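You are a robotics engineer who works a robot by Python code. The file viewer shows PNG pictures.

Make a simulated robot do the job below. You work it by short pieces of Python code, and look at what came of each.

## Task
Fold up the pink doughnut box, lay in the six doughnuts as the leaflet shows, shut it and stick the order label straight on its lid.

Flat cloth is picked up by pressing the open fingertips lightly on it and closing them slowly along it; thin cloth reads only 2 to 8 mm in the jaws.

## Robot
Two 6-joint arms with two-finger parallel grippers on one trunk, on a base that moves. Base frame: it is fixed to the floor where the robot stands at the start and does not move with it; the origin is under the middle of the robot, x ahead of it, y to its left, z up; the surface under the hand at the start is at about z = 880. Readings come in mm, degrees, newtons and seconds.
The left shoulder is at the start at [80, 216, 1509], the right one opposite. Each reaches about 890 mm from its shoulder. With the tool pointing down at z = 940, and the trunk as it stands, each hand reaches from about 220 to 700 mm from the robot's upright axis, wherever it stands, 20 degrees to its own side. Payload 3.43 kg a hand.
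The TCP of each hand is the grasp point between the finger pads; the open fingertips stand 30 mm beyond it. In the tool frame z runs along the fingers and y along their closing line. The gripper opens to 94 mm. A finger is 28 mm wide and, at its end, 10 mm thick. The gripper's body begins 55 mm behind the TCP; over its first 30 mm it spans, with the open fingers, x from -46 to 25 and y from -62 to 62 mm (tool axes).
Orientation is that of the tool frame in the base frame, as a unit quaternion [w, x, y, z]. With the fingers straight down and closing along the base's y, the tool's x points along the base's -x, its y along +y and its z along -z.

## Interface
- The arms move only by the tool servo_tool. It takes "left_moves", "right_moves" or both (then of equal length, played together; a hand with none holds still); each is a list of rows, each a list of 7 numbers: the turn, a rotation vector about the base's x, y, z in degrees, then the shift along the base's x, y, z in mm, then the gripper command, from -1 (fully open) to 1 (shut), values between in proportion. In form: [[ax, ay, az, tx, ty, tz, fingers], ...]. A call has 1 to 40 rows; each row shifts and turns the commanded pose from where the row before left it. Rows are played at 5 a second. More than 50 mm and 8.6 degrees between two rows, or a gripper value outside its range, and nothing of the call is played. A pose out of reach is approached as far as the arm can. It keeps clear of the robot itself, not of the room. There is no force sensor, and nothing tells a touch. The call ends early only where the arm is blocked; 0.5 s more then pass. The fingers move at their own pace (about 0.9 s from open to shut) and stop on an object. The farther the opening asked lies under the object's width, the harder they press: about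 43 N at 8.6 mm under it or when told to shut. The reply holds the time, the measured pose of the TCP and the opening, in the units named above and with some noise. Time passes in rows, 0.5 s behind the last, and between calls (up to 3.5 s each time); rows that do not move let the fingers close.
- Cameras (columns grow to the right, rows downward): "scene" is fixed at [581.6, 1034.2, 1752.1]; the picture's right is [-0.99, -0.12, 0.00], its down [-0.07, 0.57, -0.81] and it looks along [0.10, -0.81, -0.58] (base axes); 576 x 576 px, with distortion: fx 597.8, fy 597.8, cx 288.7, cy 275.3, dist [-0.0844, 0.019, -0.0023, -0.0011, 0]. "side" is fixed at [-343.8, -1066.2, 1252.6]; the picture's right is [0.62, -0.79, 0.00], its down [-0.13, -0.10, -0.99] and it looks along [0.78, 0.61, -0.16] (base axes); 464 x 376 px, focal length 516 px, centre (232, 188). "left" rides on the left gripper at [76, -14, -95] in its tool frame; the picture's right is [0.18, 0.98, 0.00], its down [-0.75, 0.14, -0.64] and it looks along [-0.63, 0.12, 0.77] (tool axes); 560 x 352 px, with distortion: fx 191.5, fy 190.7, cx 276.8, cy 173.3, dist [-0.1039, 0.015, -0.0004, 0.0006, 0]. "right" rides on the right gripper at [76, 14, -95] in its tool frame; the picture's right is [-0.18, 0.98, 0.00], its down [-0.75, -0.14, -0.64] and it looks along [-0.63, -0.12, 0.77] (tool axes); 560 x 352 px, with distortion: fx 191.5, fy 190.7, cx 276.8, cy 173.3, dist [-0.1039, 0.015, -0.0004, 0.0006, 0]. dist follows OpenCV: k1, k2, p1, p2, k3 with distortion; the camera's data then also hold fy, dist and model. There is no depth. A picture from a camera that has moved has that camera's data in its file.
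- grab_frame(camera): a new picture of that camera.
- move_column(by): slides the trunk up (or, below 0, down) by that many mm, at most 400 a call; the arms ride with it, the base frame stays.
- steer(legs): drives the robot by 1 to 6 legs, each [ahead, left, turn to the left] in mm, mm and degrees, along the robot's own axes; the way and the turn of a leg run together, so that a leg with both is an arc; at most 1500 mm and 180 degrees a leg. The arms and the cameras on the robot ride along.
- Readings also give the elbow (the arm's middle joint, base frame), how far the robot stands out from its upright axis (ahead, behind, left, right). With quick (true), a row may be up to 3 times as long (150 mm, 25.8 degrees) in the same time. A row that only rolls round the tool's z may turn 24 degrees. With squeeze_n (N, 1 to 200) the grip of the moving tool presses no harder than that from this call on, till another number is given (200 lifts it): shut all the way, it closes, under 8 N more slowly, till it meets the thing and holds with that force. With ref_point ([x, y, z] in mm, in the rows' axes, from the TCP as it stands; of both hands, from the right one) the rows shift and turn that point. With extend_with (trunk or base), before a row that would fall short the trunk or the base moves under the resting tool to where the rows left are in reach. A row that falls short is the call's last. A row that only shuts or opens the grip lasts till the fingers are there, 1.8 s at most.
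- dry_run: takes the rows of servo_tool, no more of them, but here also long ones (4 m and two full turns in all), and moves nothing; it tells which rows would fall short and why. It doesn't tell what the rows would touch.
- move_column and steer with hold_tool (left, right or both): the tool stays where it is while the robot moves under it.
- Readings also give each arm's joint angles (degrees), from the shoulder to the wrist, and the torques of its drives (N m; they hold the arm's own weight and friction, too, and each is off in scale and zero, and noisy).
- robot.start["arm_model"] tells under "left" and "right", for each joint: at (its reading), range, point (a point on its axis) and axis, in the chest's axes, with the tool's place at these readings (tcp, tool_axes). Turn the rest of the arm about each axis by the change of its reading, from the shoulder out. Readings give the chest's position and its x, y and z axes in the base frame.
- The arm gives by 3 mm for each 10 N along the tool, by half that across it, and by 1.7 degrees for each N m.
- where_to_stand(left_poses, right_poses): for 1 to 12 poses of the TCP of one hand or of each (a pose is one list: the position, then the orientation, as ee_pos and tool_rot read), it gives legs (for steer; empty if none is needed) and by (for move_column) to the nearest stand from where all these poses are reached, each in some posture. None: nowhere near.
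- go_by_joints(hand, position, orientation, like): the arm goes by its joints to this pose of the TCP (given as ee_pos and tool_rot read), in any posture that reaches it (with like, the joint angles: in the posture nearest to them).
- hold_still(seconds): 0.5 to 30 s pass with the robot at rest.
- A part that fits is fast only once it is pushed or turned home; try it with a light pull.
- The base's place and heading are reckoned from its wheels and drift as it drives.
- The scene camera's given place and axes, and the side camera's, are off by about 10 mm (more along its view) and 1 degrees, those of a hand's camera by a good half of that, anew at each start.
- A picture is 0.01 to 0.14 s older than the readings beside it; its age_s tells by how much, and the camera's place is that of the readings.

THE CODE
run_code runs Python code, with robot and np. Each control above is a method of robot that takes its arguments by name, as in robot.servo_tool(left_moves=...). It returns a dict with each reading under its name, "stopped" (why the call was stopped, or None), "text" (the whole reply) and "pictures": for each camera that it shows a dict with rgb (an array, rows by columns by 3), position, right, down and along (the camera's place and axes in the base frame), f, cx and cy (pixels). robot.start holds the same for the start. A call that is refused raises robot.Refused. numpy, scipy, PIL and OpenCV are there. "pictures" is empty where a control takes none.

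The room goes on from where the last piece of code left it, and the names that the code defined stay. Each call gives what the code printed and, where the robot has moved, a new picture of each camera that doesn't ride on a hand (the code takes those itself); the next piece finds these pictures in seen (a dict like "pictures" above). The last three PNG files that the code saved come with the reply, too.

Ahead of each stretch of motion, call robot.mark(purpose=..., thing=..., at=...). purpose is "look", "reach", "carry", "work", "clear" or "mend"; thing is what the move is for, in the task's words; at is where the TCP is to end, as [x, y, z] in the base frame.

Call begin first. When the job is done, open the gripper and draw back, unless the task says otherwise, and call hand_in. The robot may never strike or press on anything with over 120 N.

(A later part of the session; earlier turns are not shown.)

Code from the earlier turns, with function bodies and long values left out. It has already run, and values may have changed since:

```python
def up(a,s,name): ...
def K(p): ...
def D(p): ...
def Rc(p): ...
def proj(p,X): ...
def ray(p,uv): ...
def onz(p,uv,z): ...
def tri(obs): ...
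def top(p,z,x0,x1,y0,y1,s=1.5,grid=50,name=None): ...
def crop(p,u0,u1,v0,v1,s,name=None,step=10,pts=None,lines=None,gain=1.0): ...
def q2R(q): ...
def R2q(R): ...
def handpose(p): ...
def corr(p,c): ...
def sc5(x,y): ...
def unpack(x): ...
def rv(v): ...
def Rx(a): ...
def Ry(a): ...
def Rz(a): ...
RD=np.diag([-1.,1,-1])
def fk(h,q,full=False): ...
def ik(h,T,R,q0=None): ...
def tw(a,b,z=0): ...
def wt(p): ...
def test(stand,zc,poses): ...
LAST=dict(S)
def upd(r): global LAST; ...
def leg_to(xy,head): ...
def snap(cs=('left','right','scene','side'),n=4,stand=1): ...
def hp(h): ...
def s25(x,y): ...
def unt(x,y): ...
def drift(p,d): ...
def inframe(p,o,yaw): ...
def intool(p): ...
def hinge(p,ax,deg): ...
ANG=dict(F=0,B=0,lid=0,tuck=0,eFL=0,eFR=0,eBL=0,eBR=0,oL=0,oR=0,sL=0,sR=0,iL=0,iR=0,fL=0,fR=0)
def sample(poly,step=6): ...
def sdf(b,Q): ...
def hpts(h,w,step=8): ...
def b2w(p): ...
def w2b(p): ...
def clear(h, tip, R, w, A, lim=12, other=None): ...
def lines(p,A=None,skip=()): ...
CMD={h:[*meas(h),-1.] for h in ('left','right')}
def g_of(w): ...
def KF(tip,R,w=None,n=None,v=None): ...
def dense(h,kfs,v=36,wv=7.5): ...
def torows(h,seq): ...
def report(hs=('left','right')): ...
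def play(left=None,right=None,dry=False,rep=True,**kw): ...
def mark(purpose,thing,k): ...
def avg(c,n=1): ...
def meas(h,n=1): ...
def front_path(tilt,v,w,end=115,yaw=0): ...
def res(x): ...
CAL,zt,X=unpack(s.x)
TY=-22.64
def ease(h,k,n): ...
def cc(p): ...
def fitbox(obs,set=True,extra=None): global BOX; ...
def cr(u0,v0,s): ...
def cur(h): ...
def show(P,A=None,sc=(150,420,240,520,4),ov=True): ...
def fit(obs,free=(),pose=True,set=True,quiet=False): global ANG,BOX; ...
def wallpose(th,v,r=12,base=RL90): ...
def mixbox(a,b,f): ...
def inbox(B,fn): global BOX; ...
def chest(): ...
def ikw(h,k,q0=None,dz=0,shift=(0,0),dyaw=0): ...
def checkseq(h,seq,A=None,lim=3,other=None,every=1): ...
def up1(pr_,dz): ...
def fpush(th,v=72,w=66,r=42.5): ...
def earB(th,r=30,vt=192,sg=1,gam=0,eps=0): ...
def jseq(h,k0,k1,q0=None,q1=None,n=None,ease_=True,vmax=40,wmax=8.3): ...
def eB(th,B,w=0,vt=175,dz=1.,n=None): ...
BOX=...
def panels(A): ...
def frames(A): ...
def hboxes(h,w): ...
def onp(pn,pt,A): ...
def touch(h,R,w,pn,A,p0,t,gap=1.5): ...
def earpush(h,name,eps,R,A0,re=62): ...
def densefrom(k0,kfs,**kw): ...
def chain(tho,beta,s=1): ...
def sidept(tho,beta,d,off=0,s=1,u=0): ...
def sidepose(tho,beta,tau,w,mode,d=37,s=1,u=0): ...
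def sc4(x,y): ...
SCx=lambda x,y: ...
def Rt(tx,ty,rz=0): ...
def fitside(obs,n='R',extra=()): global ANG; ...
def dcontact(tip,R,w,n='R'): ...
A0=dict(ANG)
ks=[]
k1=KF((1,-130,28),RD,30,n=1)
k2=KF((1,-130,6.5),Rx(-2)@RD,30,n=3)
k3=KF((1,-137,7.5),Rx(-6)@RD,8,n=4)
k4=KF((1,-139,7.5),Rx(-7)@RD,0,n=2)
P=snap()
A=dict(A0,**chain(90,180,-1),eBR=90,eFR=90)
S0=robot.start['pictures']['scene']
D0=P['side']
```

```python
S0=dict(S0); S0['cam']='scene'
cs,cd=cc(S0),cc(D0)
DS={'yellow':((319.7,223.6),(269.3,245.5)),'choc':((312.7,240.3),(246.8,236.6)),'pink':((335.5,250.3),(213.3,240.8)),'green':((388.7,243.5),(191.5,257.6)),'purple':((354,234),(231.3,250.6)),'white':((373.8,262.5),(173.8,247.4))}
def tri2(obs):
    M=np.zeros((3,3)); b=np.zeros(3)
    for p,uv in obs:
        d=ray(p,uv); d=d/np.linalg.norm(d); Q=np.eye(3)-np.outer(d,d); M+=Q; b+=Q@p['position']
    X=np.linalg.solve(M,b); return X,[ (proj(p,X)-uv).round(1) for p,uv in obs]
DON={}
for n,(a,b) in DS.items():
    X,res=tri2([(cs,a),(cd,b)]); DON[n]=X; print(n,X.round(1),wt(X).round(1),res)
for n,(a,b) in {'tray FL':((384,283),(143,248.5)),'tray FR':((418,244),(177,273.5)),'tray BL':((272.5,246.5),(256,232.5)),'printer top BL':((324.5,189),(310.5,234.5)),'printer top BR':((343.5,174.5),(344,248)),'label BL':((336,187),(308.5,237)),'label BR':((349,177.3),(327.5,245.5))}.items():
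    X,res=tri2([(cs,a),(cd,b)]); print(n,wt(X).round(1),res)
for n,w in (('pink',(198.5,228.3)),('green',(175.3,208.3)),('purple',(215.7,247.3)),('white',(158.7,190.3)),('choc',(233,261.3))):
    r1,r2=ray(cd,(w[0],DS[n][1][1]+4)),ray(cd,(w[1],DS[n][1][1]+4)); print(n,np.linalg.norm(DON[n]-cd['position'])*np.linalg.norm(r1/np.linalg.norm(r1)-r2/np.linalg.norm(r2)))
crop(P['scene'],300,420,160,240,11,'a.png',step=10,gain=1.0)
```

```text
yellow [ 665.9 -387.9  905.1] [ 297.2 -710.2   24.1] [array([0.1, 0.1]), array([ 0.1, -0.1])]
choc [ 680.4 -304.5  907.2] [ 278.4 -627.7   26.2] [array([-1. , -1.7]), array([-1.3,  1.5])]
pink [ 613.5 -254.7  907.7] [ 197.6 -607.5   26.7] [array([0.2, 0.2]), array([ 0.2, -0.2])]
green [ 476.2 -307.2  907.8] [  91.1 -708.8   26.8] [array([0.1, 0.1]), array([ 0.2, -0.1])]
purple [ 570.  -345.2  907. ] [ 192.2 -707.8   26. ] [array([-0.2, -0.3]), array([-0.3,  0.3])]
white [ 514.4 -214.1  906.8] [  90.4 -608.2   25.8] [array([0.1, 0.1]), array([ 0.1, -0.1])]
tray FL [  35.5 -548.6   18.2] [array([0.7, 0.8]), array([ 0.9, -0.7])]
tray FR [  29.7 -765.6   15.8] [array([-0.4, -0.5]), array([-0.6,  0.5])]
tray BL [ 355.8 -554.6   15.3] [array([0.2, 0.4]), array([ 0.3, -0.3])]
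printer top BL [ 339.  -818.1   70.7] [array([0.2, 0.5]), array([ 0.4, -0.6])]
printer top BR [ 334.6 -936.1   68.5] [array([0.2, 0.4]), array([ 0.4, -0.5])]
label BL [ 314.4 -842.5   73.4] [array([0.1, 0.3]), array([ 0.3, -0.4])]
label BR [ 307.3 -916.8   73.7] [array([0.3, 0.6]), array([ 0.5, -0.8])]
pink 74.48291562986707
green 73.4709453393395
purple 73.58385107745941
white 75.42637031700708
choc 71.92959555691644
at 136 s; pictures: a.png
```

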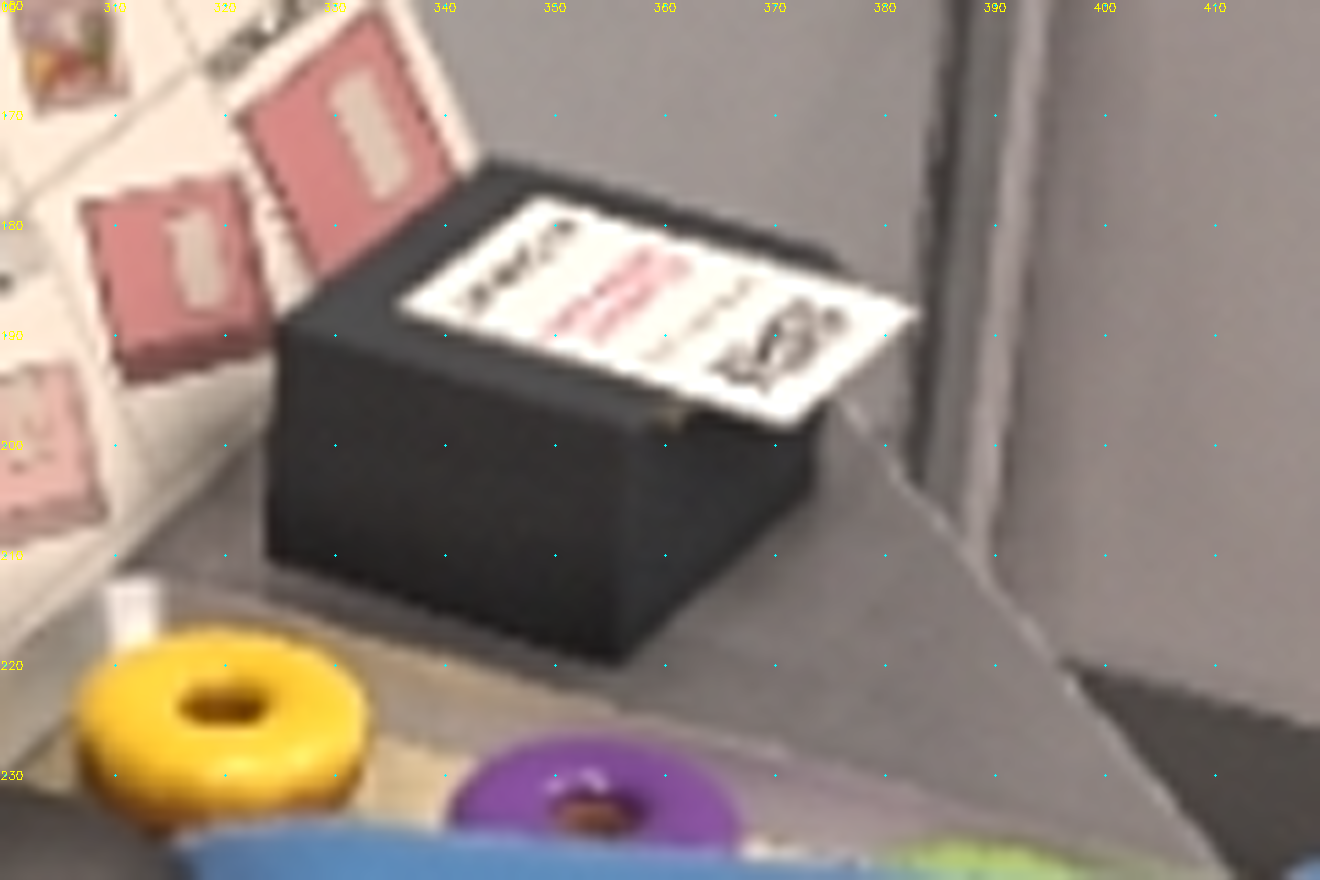

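```python
X,res=tri2([(cc(P['scene']),(371.3,198.2)),(cd,(263.3,243.3))]); print('label FL',wt(X).round(1),res)
X,res=tri2([(cc(P['scene']),(383.2,188)),(cd,(281.5,253.7))]); print('label FR',wt(X).round(1),res)
X,res=tri2([(cc(P['scene']),(356.5,198)),(cd,(271.5,240))]); print('printer FL',wt(X).round(1),res)
am=robot.start['arm_model']['right']; print(am if not isinstance(am,dict) else {k:v for k,v in am.items()})
print(wt(np.r_[LAST["robot x, y, heading"][:2],881]), LAST["robot x, y, heading"][2]-TY)
```

```text
label FL [ 200.5 -835.1   73.1] [array([-0., -0.]), array([-0.,  0.])]
label FR [ 195.2 -911.5   71.6] [array([0.1, 0.3]), array([ 0.3, -0.4])]
printer FL [ 235.9 -814.5   71.8] [array([0.2, 0.5]), array([ 0.4, -0.5])]
{'at': [30.81, 14.22, 0.0, 89.37, 0.0, -103.58, -30.81], 'range': [[-107.0, 107.0], [-66.0, 124.0], [0.0, 0.0], [2.0, 147.0], [-164.0, 164.0], [-115.0, 115.0], [-172.0, 172.0]], 'point': [[79.6, -215.5, 102.1], [79.6, -215.5, 0.2], [102.6, -229.2, -105.1], [187.0, -279.5, -342.0], [279.3, -334.5, -354.0], [459.6, -442.0, -303.3], [459.6, -442.1, -373.3]], 'axis': [[0.0002, -0.0001, -1.0], [-0.5122, -0.8589, 0.0], [0.0, 0.0, 0.0], [-0.5122, -0.8589, 0.0], [0.8348, -0.4978, 0.2352], [-0.5122, -0.8589, 0.0], [0.0003, -0.0002, -1.0]], 'slides': [False, False, False, False, False, False, False], 'tcp': [459.6, -442.1, -508.3], 'tool_axes': [[-1.0, 0.0, -0.0003], [0.0, 1.0, -0.0002], [0.0003, -0.0002, -1.0]]}
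[-380.39 -203.08    0.  ] 0.33999999999999986
at 136 s; pictures: none, as the robot has not moved
```

```python
def mkbox(a,b,yaw=0): return dict(o=tw(a,b,0),yaw=TY+yaw)
def TK(tip,R,w=None,n=None,v=None):
    "key frame from a fingertip-centre pose in the table frame"
    Rw=Rz(TY)@R; return dict(T=tw(*tip)-30*Rw[:,2],R=Rw,g=None if w is None else g_of(w),n=n,v=v)
def Rg(yaw,tilt=0): return Rz(yaw)@Ry(-tilt)@RD      # tilt>0: body leans to the camera side
DT={'white':(90.4,-608.2),'pink':(197.6,-607.5),'choc':(288,-617),'green':(91.1,-708.8),'purple':(192.2,-707.8),'yellow':(297.2,-710.2)}
CELL={'white':((40,0),0,0),'purple':((39.5,78),45,10),'choc':((39.5,-78),-45,10),'pink':((-40,0),0,0),'yellow':((-39.5,78),-45,-10),'green':((-39.5,-78),45,-10)}
print(Rg(45,10).round(2))
def flapR(s,ang,psi,A):
    "hand on the top end of a lid flap; returns tip, R in the box frame"
    n='fL' if s>0 else 'fR'; F=frames(dict(A,**{n:ang}))[n]; e_s=F[:3,0]; e_h=s*F[:3,1]; p=np.radians(psi)
    z=-(np.cos(p)*e_s+np.sin(p)*e_h); x=np.cos(p)*e_h-np.sin(p)*e_s; R=np.c_[x,np.cross(z,x),z]
    return (F@np.array([277,s*(122.5+22),1.5,1]))[:3],R
def tuckR(ang,A,v=0,side=-1,lead=0):
    F=frames(dict(A,tuck=ang))['tuck']; z=-F[:3,0]; x=side*F[:3,1]; R=np.c_[x,np.cross(z,x),z]; R=Ry(-lead)@R
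    return (F@np.array([338,v,1.5,1]))[:3],R
def keyposes(B):
    K=[]
    for n,(p,yaw,tilt) in CELL.items():
        K.append(('right','pick '+n,TK((*DT[n],10),Rg(yaw if tilt else -45,tilt)))); K.append(('right','over '+n,TK((*DT[n],80),Rg(yaw if tilt else -45,tilt))))
        K.append(('right','put '+n,inbox(B,lambda:KF((*p,9),Rg(yaw,tilt))))); K.append(('right','above '+n,inbox(B,lambda:KF((*p,80),Rg(yaw,tilt)))))
    for h,s in (('left',1),('right',-1)):
        for ang in (0,100): K.append((h,'flap%d'%ang,inbox(B,lambda:KF(*flapR(s,ang,20,ANG)))))
        K.append((h,'push0',inbox(B,lambda:KF((85,s*150,180),Rx(-s*35)@RD)))); K.append((h,'push1',inbox(B,lambda:KF((-45,s*132,85),Rx(-s*35)@RD))))
        K.append((h,'carry',inbox(B,lambda:KF((0,s*133,8),RD))))
    K.append(('right','tuck0',inbox(B,lambda:KF(*tuckR(0,ANG,-20,lead=25))))); K.append(('right','tuck1',inbox(B,lambda:KF(*tuckR(105,ANG,-20)))))
    Rh=np.c_[[0,-1,0],[0,0,-1],[1,0,0]].astype(float)
    K.append(('right','label',TK((222,-874,73),Rz(-3.3)@Rh))); K.append(('right','label0',TK((170,-871,73),Rz(-3.3)@Rh)))
    K.append(('right','lay',inbox(B,lambda:KF((-32,-40,75),Ry(10)@Rh))))
    return K
def ikat(h,k,ra,rb,dz,q0=None,head=0):
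    c=tw(ra,rb,1505-881+dz); A=Rz(TY+head); best=None
    for q in ([q0] if q0 is not None else [np.array([0,15,0,80,0,-90,0.]),np.array([0,15,0,80,0,-20,0.])]):
        r=ik(h,A.T@(k['T']-c),A.T@k['R'],q)
        if best is None or r[1]<best[1]-.05: best=r
    return best
B1=mkbox(165,-395)
for h,n,k in keyposes(B1):
    q,e=ikat(h,k,-340,-480,0); q2,e2=ikat(h,k,-340,-480,-90); print(h,n.ljust(14),np.delete(q,2).round(0),round(e,1),'   ',np.delete(q2,2).round(0),round(e2,1))
```

```text
[[-0.7  -0.71  0.12]
 [-0.7   0.71  0.12]
 [-0.17  0.   -0.98]]
right pick white     [-14.   1.  93.   0. -94.  59.] 0.0     [ -14.    2.  108.    0. -110.   59.] 0.0
right over white     [ -14.    1.  105.    0. -106.   59.] 0.0     [ -14.    2.  119.    0. -115.   59.] 20.0
right put white      [-33.  40.  34.   0. -74.  33.] 0.0     [-33.  34.  60.   0. -95.  33.] 0.0
right above white    [-33.  34.  56.   0. -91.  33.] 0.0     [ -33.   35.   71.    0. -107.   33.] 0.0
right pick purple    [  6.  11.  79.   8. -84. -51.] 0.0     [   6.   12.   95.    8. -100.  -49.] 0.0
right over purple    [  6.  11.  92.   8. -97. -49.] 0.0     [   6.   15.  103.    8. -112.  -47.] 0.0
right put purple     [-39.  43.  28.   1. -60.  -7.] 0.0     [-39.  35.  58.   1. -83.  -6.] 0.0
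right above purple   [-39.  36.  54.   1. -79.  -6.] 0.0     [-39.  36.  69.   1. -95.  -6.] 0.0
right pick choc      [-12.  32.  47.  -9. -74.  59.] 0.0     [-12.  30.  68.  -8. -92.  56.] 0.0
right over choc      [-12.  30.  64.  -8. -88.  57.] 0.0     [ -12.   31.   78.   -9. -103.   54.] 0.0
right put choc       [-30.  26.  57. -10. -81.  76.] 0.0     [-30.  25.  76. -10. -98.  73.] 0.0
right above choc     [-30.  24.  73. -10. -94.  74.] 0.0     [ -30.   27.   86.  -10. -109.   71.] 0.0
right pick pink      [-11.  18.  70.   0. -88.  56.] 0.0     [ -11.   18.   86.    0. -104.   56.] 0.0
right over pink      [ -11.   18.   83.    0. -101.   56.] 0.0     [ -11.   21.   95.    0. -115.   56.] 3.2
right put pink       [-38.  23.  63.   0. -86.  38.] 0.0     [ -38.   22.   80.    0. -102.   38.] 0.0
right above pink     [-38.  22.  77.   0. -99.  38.] 0.0     [ -38.   24.   90.    0. -114.   38.] 0.0
right pick yellow    [  4.  51.  12.   7. -68.  38.] 12.1     [  4.  43.  45.   7. -95.  41.] 0.0
right over yellow    [  4.  44.  39.   7. -90.  40.] 0.0     [   4.   42.   59.    7. -108.   42.] 0.0
right put yellow     [-40.  36.  40.  10. -77.  83.] 0.0     [-40.  32.  64.  10. -96.  86.] 0.0
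right above yellow   [-40.  32.  60.  10. -93.  86.] 0.0     [ -40.   33.   75.   11. -108.   88.] 0.0
right pick green     [  -2.    4.   88.   -7. -100.  -43.] 0.0     [  -2.    5.  104.   -7. -115.  -45.] 1.9
right over green     [  -2.    4.  101.   -7. -112.  -45.] 0.0     [  -3.    2.  117.   -9. -115.  -47.] 37.9
right put green      [-31.  22.  63.  -2. -95. -14.] 0.0     [ -31.   21.   81.   -3. -112.  -15.] 0.0
right above green    [ -31.   21.   78.   -2. -108.  -14.] 0.0     [ -31.   20.   93.   -3. -115.  -15.] 30.2
left flap0          [  10.   35.   72.   21. -114.  -91.] 0.0     [  11.   36.   84.   26. -115.  -86.] 42.8
left flap100        [  -3.   19.  100.   -4. -105.   12.] 0.0     [  -4.   24.  109.   -5. -115.   10.] 12.0
left push0          [  17.   31.   74.   36. -111.   -6.] 0.0     [  17.   31.   86.   42. -115.    4.] 25.7
left push1          [  20.    8.   90.   35. -108.  -12.] 0.0     [  20.    7.  106.   39. -115.   -2.] 17.4
left carry          [  0.  11.  79.  -0. -91.  -0.] 0.0     [   0.   12.   95.   -0. -107.   -0.] 0.0
right flap0          [  -8.   35.   73.   22. -108.  -75.] 0.0     [  -7.   38.   82.   25. -115.  -69.] 20.1
right flap100        [ -24.   25.   91.   -9. -104.   30.] 0.0     [ -24.   31.   99.  -10. -115.   28.] 6.2
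right push0          [  -2.   27.   80.   36. -103.   11.] 0.0     [  -2.   31.   90.   39. -114.   20.] 0.0
right push1          [ -5.   4.  95.  35. -94.   9.] 0.0     [  -5.    7.  108.   37. -107.   19.] 0.0
right carry          [-21.  17.  72.   0. -89.  21.] 0.0     [ -21.   17.   88.    0. -105.   21.] 0.0
right tuck0          [ -32.   35.   84.  -11. -102.  -62.] 0.0     [ -32.   42.   89.  -11. -114.  -64.] 0.0
right tuck1          [ -45.    8.   72. -113.  -49.   23.] 0.0     [-45.   6.  91. -97. -45.   0.] 0.0
right label          [ 34.   0.  60. -50.  41. -48.] 0.0     [ 34.  -7.  86. -72.  32. -21.] 0.0
right label0         [ 40.  -7.  68. -56.  45. -43.] 0.0     [ 40. -14.  92. -75.  38. -19.] 0.0
right lay            [-58.  -2.  72. -91. -57.  18.] 0.0     [-58.  -7.  94. -80. -58.  -3.] 0.0
at 136 s; pictures: none, as the robot has not moved
```

```python
RA,RB=-318,-480; BT=mkbox(186,-380)
bad=[(h,n,np.delete(q,2).round(0),round(e,1)) for h,n,k in keyposes(BT) for q,e in [ikat(h,k,RA,RB,0)] if e>.3 or q[5]<-110 or q[3]<25]
for b in bad: print(b)
x,y,hd=LAST['robot x, y, heading']; Rnew=tw(RA,RB,0); dB=np.array([Rnew[0]-x,Rnew[1]-y,0])
Bpre=dict(o=BT['o']-dB+[0,0,22],yaw=BT['yaw']); print(wt(Bpre['o']))
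B0=dict(BOX); Bup=dict(o=B0['o']+[0,0,12],yaw=B0['yaw'])
gl=lambda B,t=0:inbox(B,lambda:KF((-2.6,133.8+t*.75,7.6),Rx(t)@RD,0)); gr=lambda B,t=0:inbox(B,lambda:KF((1,-131.2-t*.95,8),Rx(-t)@RD,0))
Ls=[gl(Bup,3)]; Rs=[gr(Bup,3)]
for f in (.12,.35,.62,.87,1): 
    B=dict(o=Bup['o']+(Bpre['o']-Bup['o'])*f,yaw=Bup['yaw']+(Bpre['yaw']-Bup['yaw'])*f); B['o'][2]=min(Bpre['o'][2],Bup['o'][2]+f*30); Ls.append(gl(B)); Rs.append(gr(B))
for k in (Ls[0],Rs[0]): k['n']=2
print(len(dense('left',Ls)),len(dense('right',Rs)),leg_to(Rnew[:2],hd))
r=play(left=Ls,right=Rs,dry=True)
```

```text
('right', 'put purple', array([-40.,  50.,  12.,   1., -52.,  -6.]), 0.9)
('right', 'pick yellow', array([  4.,  48.,  18.,   7., -73.,  38.]), 0.0)
('right', 'over green', array([  -2.,    1.,  105.,   -7., -113.,  -45.]), 0.0)
('left', 'flap0', array([  11.,   36.,   71.,   21., -114.,  -93.]), 0.0)
('left', 'push0', array([  18.,   31.,   73.,   36., -112.,   -7.]), 0.0)
[ 123.61 -103.08   22.  ]
7 7 [60.74580742773526, -277.2893548752126, 0.0]
7 rows; every row is in reach
at 136 s; pictures: scene, side
```

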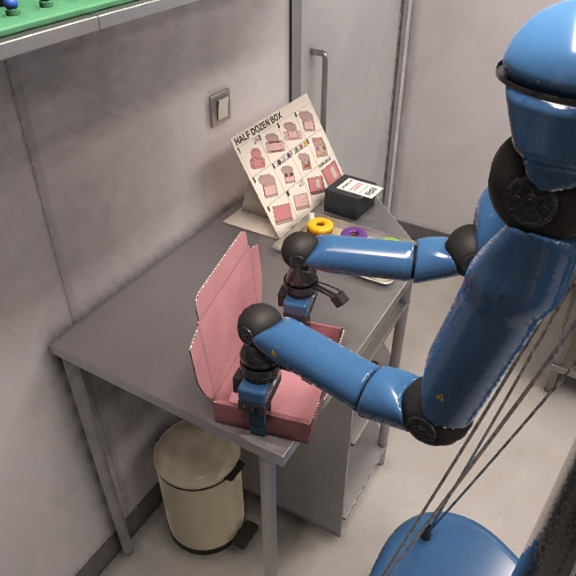

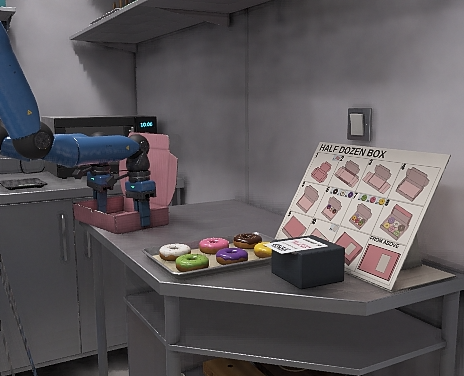

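```python
RA,RB=-318,-452; BT=mkbox(184,-380)
for h,n,k in keyposes(BT):
    q,e=ikat(h,k,RA,RB,0)
    if e>.3 or q[5]<-110 or q[3]<30: print(h,n,np.delete(q,2).round(0),round(e,1))
x,y,hd=LAST['robot x, y, heading']; Rnew=tw(RA,RB,0); dB=np.array([Rnew[0]-x,Rnew[1]-y,0])
Bpre=dict(o=BT['o']-dB+[0,0,22],yaw=BT['yaw'])
Ls=[gl(Bup,3)]; Rs=[gr(Bup,3)]
for f in (.15,.5,.85,1): 
    B=mixbox(Bup,Bpre,f); B['o'][2]=min(Bpre['o'][2],Bup['o'][2]+f*30); Ls.append(gl(B)); Rs.append(gr(B))
for k in (Ls[0],Rs[0]): k['n']=2
assert len(dense('left',Ls))==len(dense('right',Rs))
def ride(legs,carried=False):
    global BOX
    x0,y0,h0=LAST['robot x, y, heading']; z0=LAST['chest position'][2]
    r=upd(robot.steer(legs=legs)); x1,y1,h1=r['robot x, y, heading']; Rd=Rz(h1-h0)
    f=lambda p:Rd@(p-[x0,y0,0])+[x1,y1,0]
    for h in CMD: CMD[h]=[f(CMD[h][0]),Rd@CMD[h][1],CMD[h][2]]
    if carried: BOX=dict(o=f(BOX['o']),yaw=BOX['yaw']+h1-h0)
    print(r['robot x, y, heading'],wt(np.array([x1,y1,881])),r['stopped'],r['t'],r['chest position'][2]-z0); report(); return r
mark('carry','doughnut box',gr(BT))
play(left=Ls,right=Rs,rep=False); BOX=dict(o=Bpre['o'].copy(),yaw=Bpre['yaw']); report()
if not LAST['stopped']: ride([leg_to(Rnew[:2],hd)],carried=True)
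P=snap(); show(P,ANG,sc=(160,430,160,440,4))
```

```text
right pick yellow [  7.  50.  12.   6. -70.  35.] 1.2
right over green [   2.    1.  105.   -8. -112.  -50.] 0.0
left flap0 [   8.   35.   73.   21. -114.  -90.] 0.0
left push0 [  16.   29.   76.   36. -111.   -4.] 0.0
left tip(box) [ -0.24 135.33   7.75] meas-cmd [2.48 1.42 0.15] rot [ 0.21  0.23 -0.13] w 12.7 q [ -2.  11.  83.  -0. -95.   2.]
right tip(box) [   0.14 -130.09    6.9 ] meas-cmd [-0.79  1.11 -1.1 ] rot [0.01 0.15 0.02] w 12.4 q [-20.  15.  78.   0. -93.  20.]
[200.8, 87.0, -22.0] [-314.92 -450.98    0.  ] None 140.4 0.5
left tip(box) [ -0.79 130.35   6.55] meas-cmd [ 1.83 -3.47 -1.05] rot [ 0.04  0.05 -0.17] w 12.7 q [ -2.  11.  83.   0. -94.   2.]
right tip(box) [  -2.2  -134.81    5.97] meas-cmd [-3.2  -3.7  -2.03] rot [ 0.17 -0.01 -0.15] w 12.4 q [-20.  15.  78.   0. -93.  20.]
at 140 s; pictures: scene, side, a.png, b.png, c.png
```

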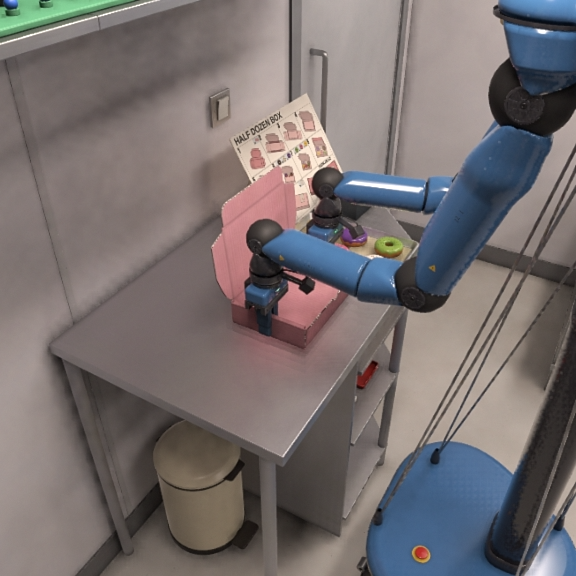

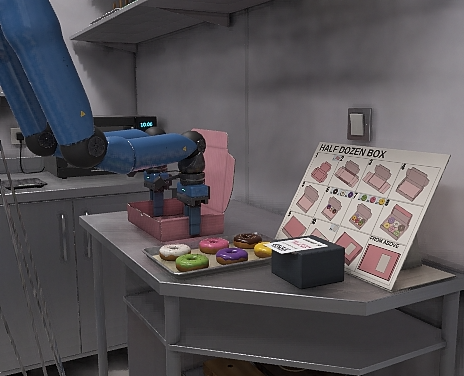

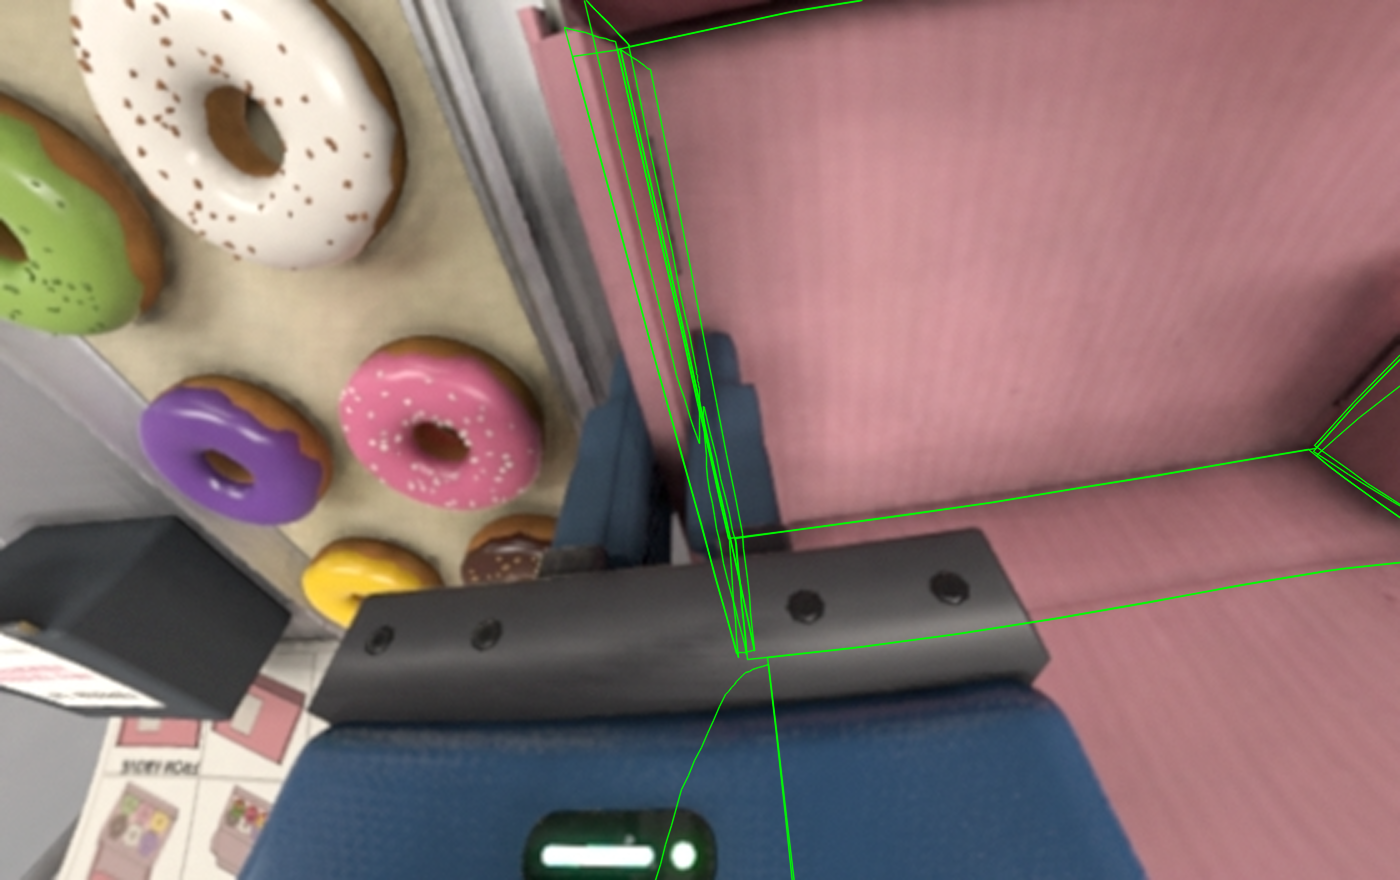

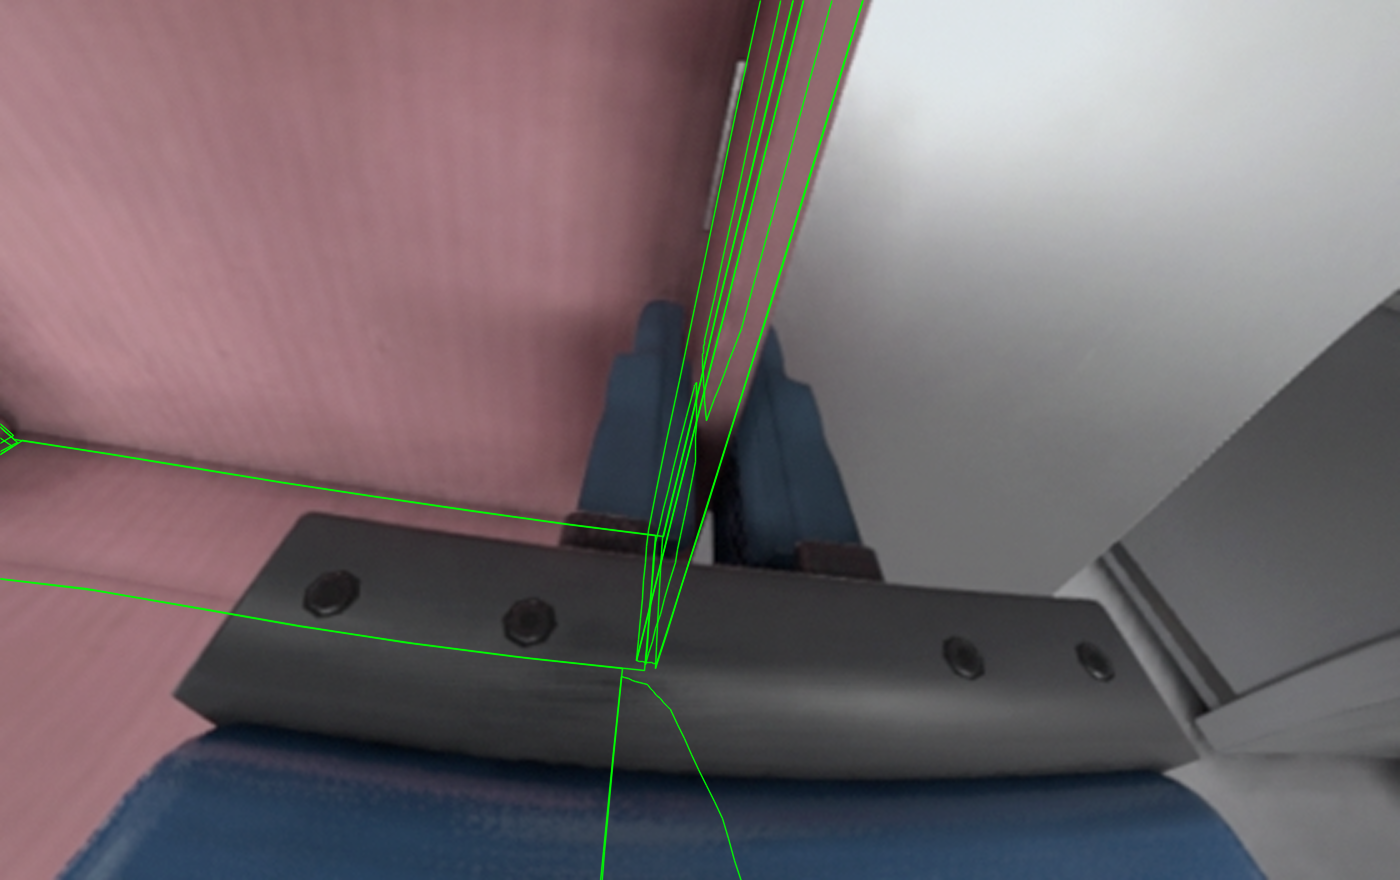

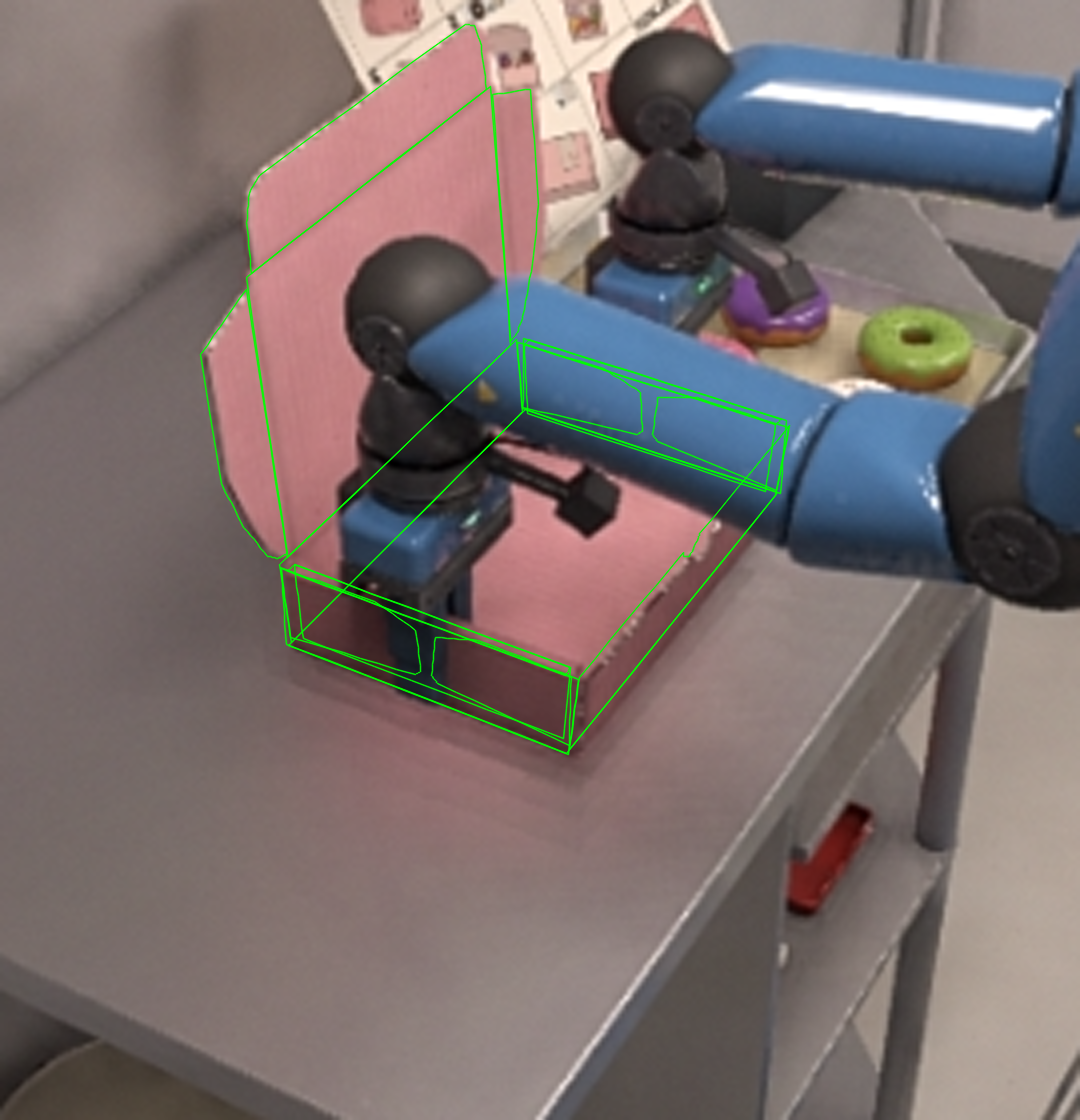

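```python
P140=P; cR=cc(P['right'])
print('chest',LAST['chest position'],LAST['chest axes'])
for uv in ((420,20),(500,215),(590,410)): print('rim',wt(onz(cR,s25(*uv),881+17)).round(1))
for n,uv in (('white',(247,131)),('pink',(440,441)),('purple',(225,467))): print(n,wt(onz(cR,s25(*uv),881+25)).round(1),DT[n])
print('box',wt(BOX['o']),BOX['yaw']-TY)
crop(P['right'],0,140,230,352,10,'a.png',step=0,gain=1.0)
```

```text
chest [196.5, 87.8, 1506.8] [[0.9259, -0.3777, -0.0007], [0.3777, 0.9259, 0.0013], [0.0002, -0.0015, 1.0]]
rim [  83.5 -553.4   17. ]
rim [ 130.1 -552.1   17. ]
rim [ 199.7 -548.1   17. ]
white [  93.5 -604.4   25. ] (90.4, -608.2)
pink [ 197.1 -603.7   25. ] (197.6, -607.5)
purple [ 192.5 -705.6   25. ] (192.2, -707.8)
box [ 186.7  -376.35   22.  ] 0.3000000000000007
at 140 s; pictures: a.png
```

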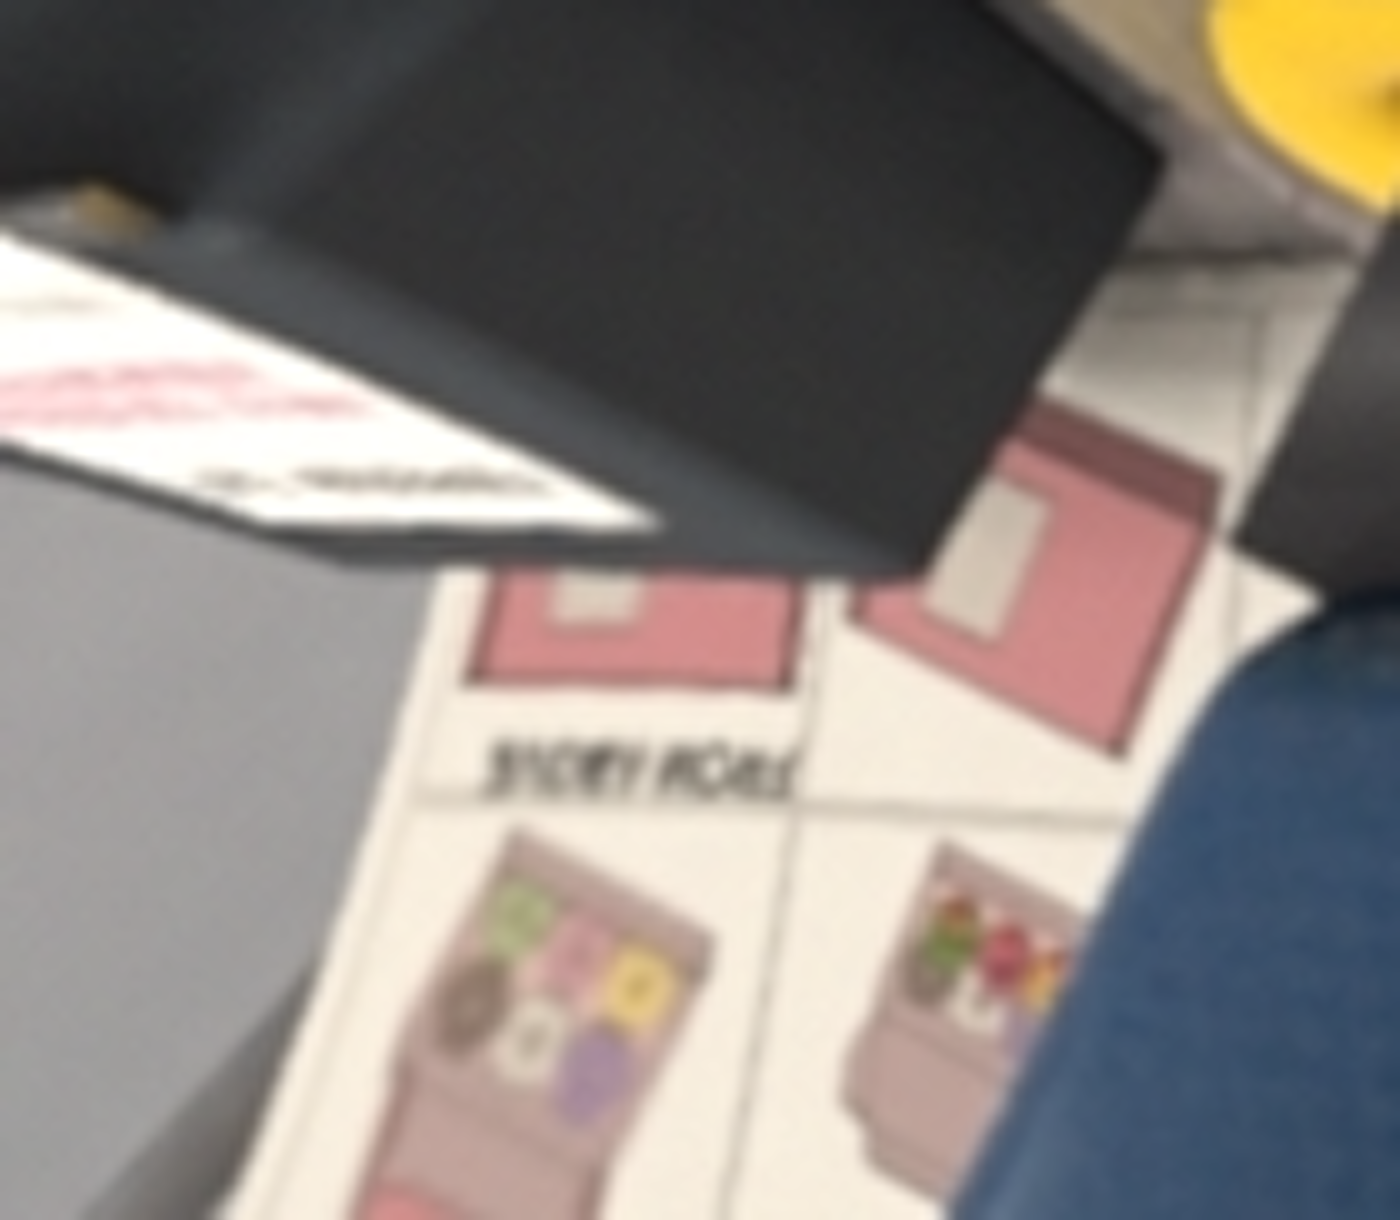

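```python
from scipy.spatial import ConvexHull
from scipy.ndimage import map_coordinates, gaussian_filter
from scipy.optimize import minimize
def projN(p,X):
    d=np.asarray(X,float)-p['position']; z=d@p['along']; x=d@p['right']/z; y=d@p['down']/z
    if p.get('dist') is not None:
        k1,k2,p1,p2,k3=p['dist']; r2=x*x+y*y; c=1+k1*r2+k2*r2**2+k3*r2**3
        x,y=x*c+2*p1*x*y+p2*(r2+2*x*x),y*c+p1*(r2+2*y*y)+2*p2*x*y
    return np.stack([p['f']*x+p['cx'],p.get('fy',p['f'])*y+p['cy']],-1)
SH=dict(Ro=37.,rh=13.,rv=14.)
def torus(sh=None):
    sh=sh or SH; a=np.radians(np.arange(0,360,6))[:,None]; b=np.radians(np.arange(-90,91,10))[None]
    r=sh['Ro']-sh['rh']+sh['rh']*np.cos(b); return np.stack([r*np.cos(a),r*np.sin(a),sh['rv']*np.sin(b)+0*a],-1).reshape(-1,3)
def outline(c,C,sh=None,R=np.eye(3),n=72):
    q=projN(c,C+torus(sh)@R.T); H=q[ConvexHull(q).vertices]; H=np.r_[H,H[:1]]; s=np.r_[0,np.cumsum(np.linalg.norm(np.diff(H,axis=0),axis=1))]
    t=np.linspace(0,s[-1],n,endpoint=False); o=np.c_[np.interp(t,s,H[:,0]),np.interp(t,s,H[:,1])]; d=np.roll(o,-1,0)-np.roll(o,1,0); d/=np.linalg.norm(d,axis=1)[:,None]
    return o,np.c_[d[:,1],-d[:,0]]
def score(c,C,sh=None,R=np.eye(3)):
    if 'sm' not in c: c['sm']=gaussian_filter(np.log(c['rgb'].astype(float)+12),(.6,.6,0))
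    o,n=outline(c,C,sh,R); H,W=c['rgb'].shape[:2]; ok=(o[:,0]>2)&(o[:,0]<W-3)&(o[:,1]>2)&(o[:,1]<H-3)
    g=lambda q:np.stack([map_coordinates(c['sm'][...,i],q[:,::-1].T,order=1,mode='nearest') for i in range(3)],-1)
    d=g(o+n)-g(o-n); m=d.mean(1); e=np.sqrt(np.sum((d-m[:,None])**2,1)*4+m*m); return np.sum(np.tanh(e/.35)*ok)/len(o)
def dfit(cs,C0,rng=6,sh=None,R=np.eye(3),freez=False):
    f=lambda x:-sum(score(c,C0+np.r_[x,0][:3],sh,R) for c in cs)
    g=np.arange(-rng,rng+.1,2.); x0=min(([i,j] for i in g for j in g),key=f)
    if freez: x0=x0+[0]
    r=minimize(f,x0,method='Nelder-Mead',options=dict(initial_simplex=np.array(x0)+np.r_[np.zeros((1,len(x0))),np.eye(len(x0))],xatol=.1,fatol=1e-3))
    return C0+np.r_[r.x,0][:3],-r.fun/len(cs)
def olines(c,Cs,sh=None,R=np.eye(3)): return [np.r_[o,o[:1]] for C in Cs for o,_ in [outline(c,C,sh,R)]]
print(projN(cR,tw(190,-700,25)),proj(cR,tw(190,-700,25)))
DW={n:tw(a+1,b+3,14.5) for n,(a,b) in DT.items()}
for n in ('white','pink','purple'):
    f=lambda x:-score(cR,DW[n]+[x[0],x[1],0],dict(Ro=x[2],rh=x[3],rv=x[3]+1))
    C,sc_=dfit([cR],DW[n]); x0=np.r_[(C-DW[n])[:2],37,13]
    r=minimize(f,x0,method='Nelder-Mead',options=dict(initial_simplex=x0+np.r_[np.zeros((1,4)),np.eye(4)],xatol=.1,fatol=1e-3)); print(n,wt(C).round(1),round(sc_,2),wt(DW[n]+[*r.x[:2],0]).round(1),r.x[2:].round(1),round(-r.fun,2))
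for n in DW: DW[n],sc_=dfit([cR],DW[n]); print(n,wt(DW[n]).round(1),round(sc_,2))
crop(cR,0,260,0,280,4.5,'a.png',step=0,lines=olines(cR,DW.values()))
```

```text
[ 91.81 184.07] [ 91.81 184.07]
white [  93.1 -611.1   14.5] 0.51 [  93.1 -611.2   14.5] [36.9 12.7] 0.51
pink [ 199.1 -607.2   14.5] 0.74 [ 199.4 -606.9   14.5] [37.7 14.7] 0.81
purple [ 194.2 -707.2   14.5] 0.83 [ 194.4 -707.4   14.5] [37.2 14.5] 0.87
white [  93.1 -611.1   14.5] 0.51
pink [ 199.1 -607.2   14.5] 0.74
choc [ 294.  -608.4   14.5] 0.43
green [  94.6 -705.9   14.5] 0.29
purple [ 194.2 -707.2   14.5] 0.83
yellow [ 296.6 -707.3   14.5] 0.69
at 140 s; pictures: a.png
```

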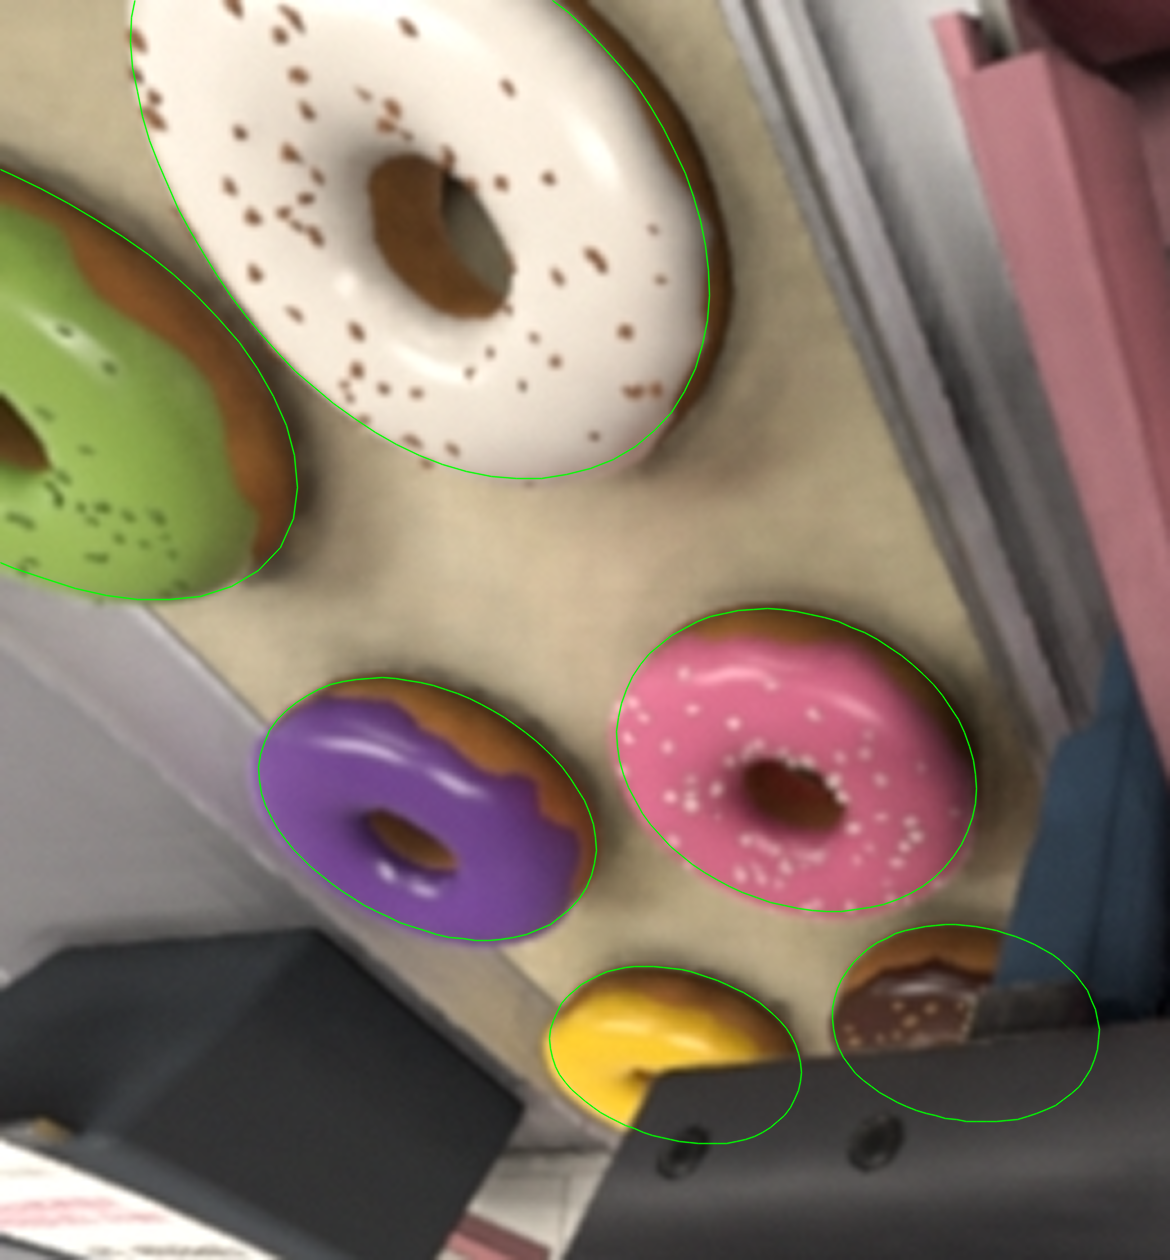

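```python
SH.update(Ro=37.5,rh=14.5,rv=15)
for uv in ((404,0),(470,190),(540,372),(80,337),(300,553)): print('paper edge',wt(onz(cR,s25(*uv),881+1)).round(1))
DW['white']=tw(93.5,-608.5,15); 
for n in DW: DW[n][2]=881+15
BOX=dict(o=BOX['o']-[0,0,22],yaw=BOX['yaw'])
def shift(h,d,w=None,n=None):
    return dict(T=CMD[h][0]+np.array(d,float),R=CMD[h][1].copy(),g=None if w is None else g_of(w),n=n)
dn=[0,0,-21]
def DK(C,yaw,tilt,up,w,n=None,v=None,dz=-7.5):
    "tips at a doughnut with its centre at C (world), drawn back by up along the tool"
    R=Rz(BOX['yaw'])@Rg(yaw,tilt); tip=C+R[:,2]*(-dz-up); return dict(T=tip-30*R[:,2],R=R,g=None if w is None else g_of(w),n=n,v=v)
tipf,Rf=flapR(1,0,20,ANG); kwait=KF(tipf+[0,80,0],Rf,30)
L=[shift('left',dn,n=3),shift('left',dn,30,n=2),shift('left',[0,0,45],30,n=2)]
Rr=[shift('right',dn,n=3),shift('right',dn,28,n=2),shift('right',[0,0,45],30,n=2)]
kov=DK(DW['purple'],45,10,52,86)
L2=[KF((20,215,125),Rz(-35)@Rx(-8)@RD,30),kwait]; 
checkseq('left',dense('left',L+L2)[6:],ANG,lim=10)
r=play(left=L+L2,right=Rr+[kov],dry=True)
```

```text
paper edge [  75.9 -562.5    1. ]
paper edge [ 124.  -564.9    1. ]
paper edge [ 189.9 -567.5    1. ]
paper edge [ 133.3 -752.8    1. ]
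paper edge [ 276.2 -754.4    1. ]
20 rows; every row is in reach
at 140 s; pictures: scene, side
```

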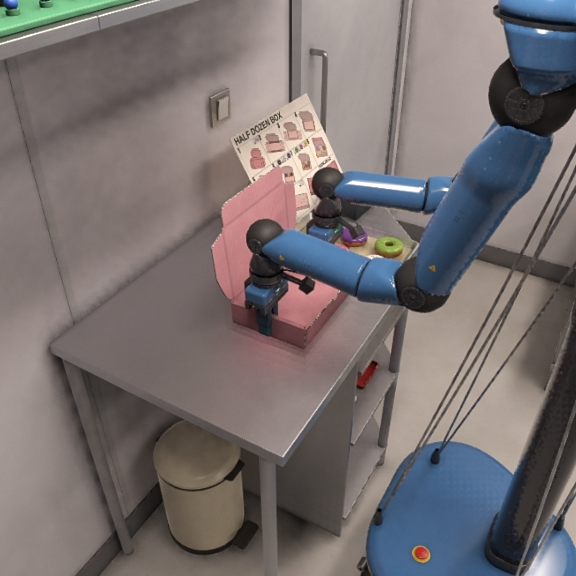

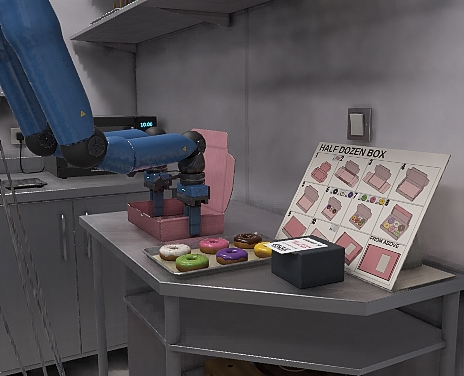

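```python
mark('carry','doughnut box',Rr[0]); play(left=L[:1],right=Rr[:1])
mark('clear','doughnut box',Rr[2]); play(left=L[1:],right=Rr[1:],rep=False)
Pm=snap()
mark('reach','purple doughnut',kov); play(left=L2,right=[kov])
P=snap(); show(Pm,ANG,sc=(160,430,160,440,4)); cR=cc(P['right'])
for n in DW:
    C,sc_=dfit([cR],DW[n],rng=4); print(n,wt(C).round(1),(C-DW[n]).round(1),round(sc_,2))
    if sc_>.6: DW[n]=C
crop(cR,0,560,0,352,2.5,'b.png',step=0,lines=olines(cR,DW.values()))
```

```text
t 141.4 chest z 1507.4
left tip(box) [ -2.32 132.16   9.39] meas-cmd [ 0.17 -1.68  0.79] rot [ 0.08 -0.2  -0.03] w 12.7 q [ -2.  12.  79.   0. -91.   2.]
right tip(box) [  -3.53 -131.98   11.01] meas-cmd [-4.6  -0.69  2.01] rot [-0.17 -0.13 -0.05] w 12.4 q [-20.  15.  74.  -0. -89.  20.]
STOPPED stopped in row 3 (left hand): the arm was blocked; the commanded pose is now the measured one
t: 145.1
left_ee_pos: [745.9, 87.6, 997.0]
left_tool_rot: [-0.005, 0.262, 0.965, -0.02]
left_gripper_width: 31.8
left_joint angles: [-0.5, 12.2, 0.0, 92.1, 2.4, -104.5, -7.1]
left_joint torques: [-0.37, 10.17, -1.19, 7.52, 0.04, -0.12, -0.09]
left_elbow: [455.7, 216.4, 1162.3]
right_ee_pos: [632.3, -175.0, 986.0]
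right_tool_rot: [0.016, 0.132, 0.991, 0.011]
right_gripper_width: 53.5
right_joint angles: [-17.0, 13.1, 0.0, 88.9, 1.3, -100.1, 10.4]
right_joint torques: [-0.5, 11.89, -0.95, 6.39, -0.05, 0.08, 0.06]
right_elbow: [306.9, -150.3, 1160.8]
left joints allow a turn about the tool's z of: [160.0, -180.0]
right joints allow a turn about the tool's z of: [160.0, -180.0]
trunk travel left (down, up): [-838.0, 2.0]
robot x, y, heading: [200.9, 87.4, -22.0]
stands out: [557.0, 389.0, 383.0, 365.0]
chest position: [196.0, 90.0, 1505.8]
chest axes: [[0.9261, -0.3774, -0.0002], [0.3774, 0.9261, -0.0004], [0.0004, 0.0003, 1.0]]
stopped in row 3 (left hand): the arm was blocked; the commanded pose is now the measured one
t 145.1 chest z 1505.8
left tip(box) [  0.06 132.48  86.99] meas-cmd [-104.92 -101.04 -100.42] rot [18.06 12.08 79.71] w 31.8 q [  -0.   12.   92.    2. -104.   -7.]
right tip(box) [  -2.87 -149.38   74.66] meas-cmd [ -0.26 189.79  16.27] rot [ -2.32   8.29 -37.66] w 53.5 q [ -17.   13.   89.    1. -100.   10.]
white [  92.1 -611.7   15. ] [-2.5 -2.4  0. ] 0.38
pink [ 201.2 -610.4   15. ] [ 0.7 -3.8  0. ] 0.71
choc [ 294.4 -610.    15. ] [-0.3 -1.7  0. ] 0.47
green [  94.3 -709.    15. ] [-1.5 -2.8  0. ] 0.39
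purple [ 193.9 -709.6   15. ] [-1.2 -2.1  0. ] 0.84
yellow [ 297.6 -710.    15. ] [-0.2 -2.9  0. ] 0.97
at 145 s; pictures: scene, side, a.png, c.png, b.png
```

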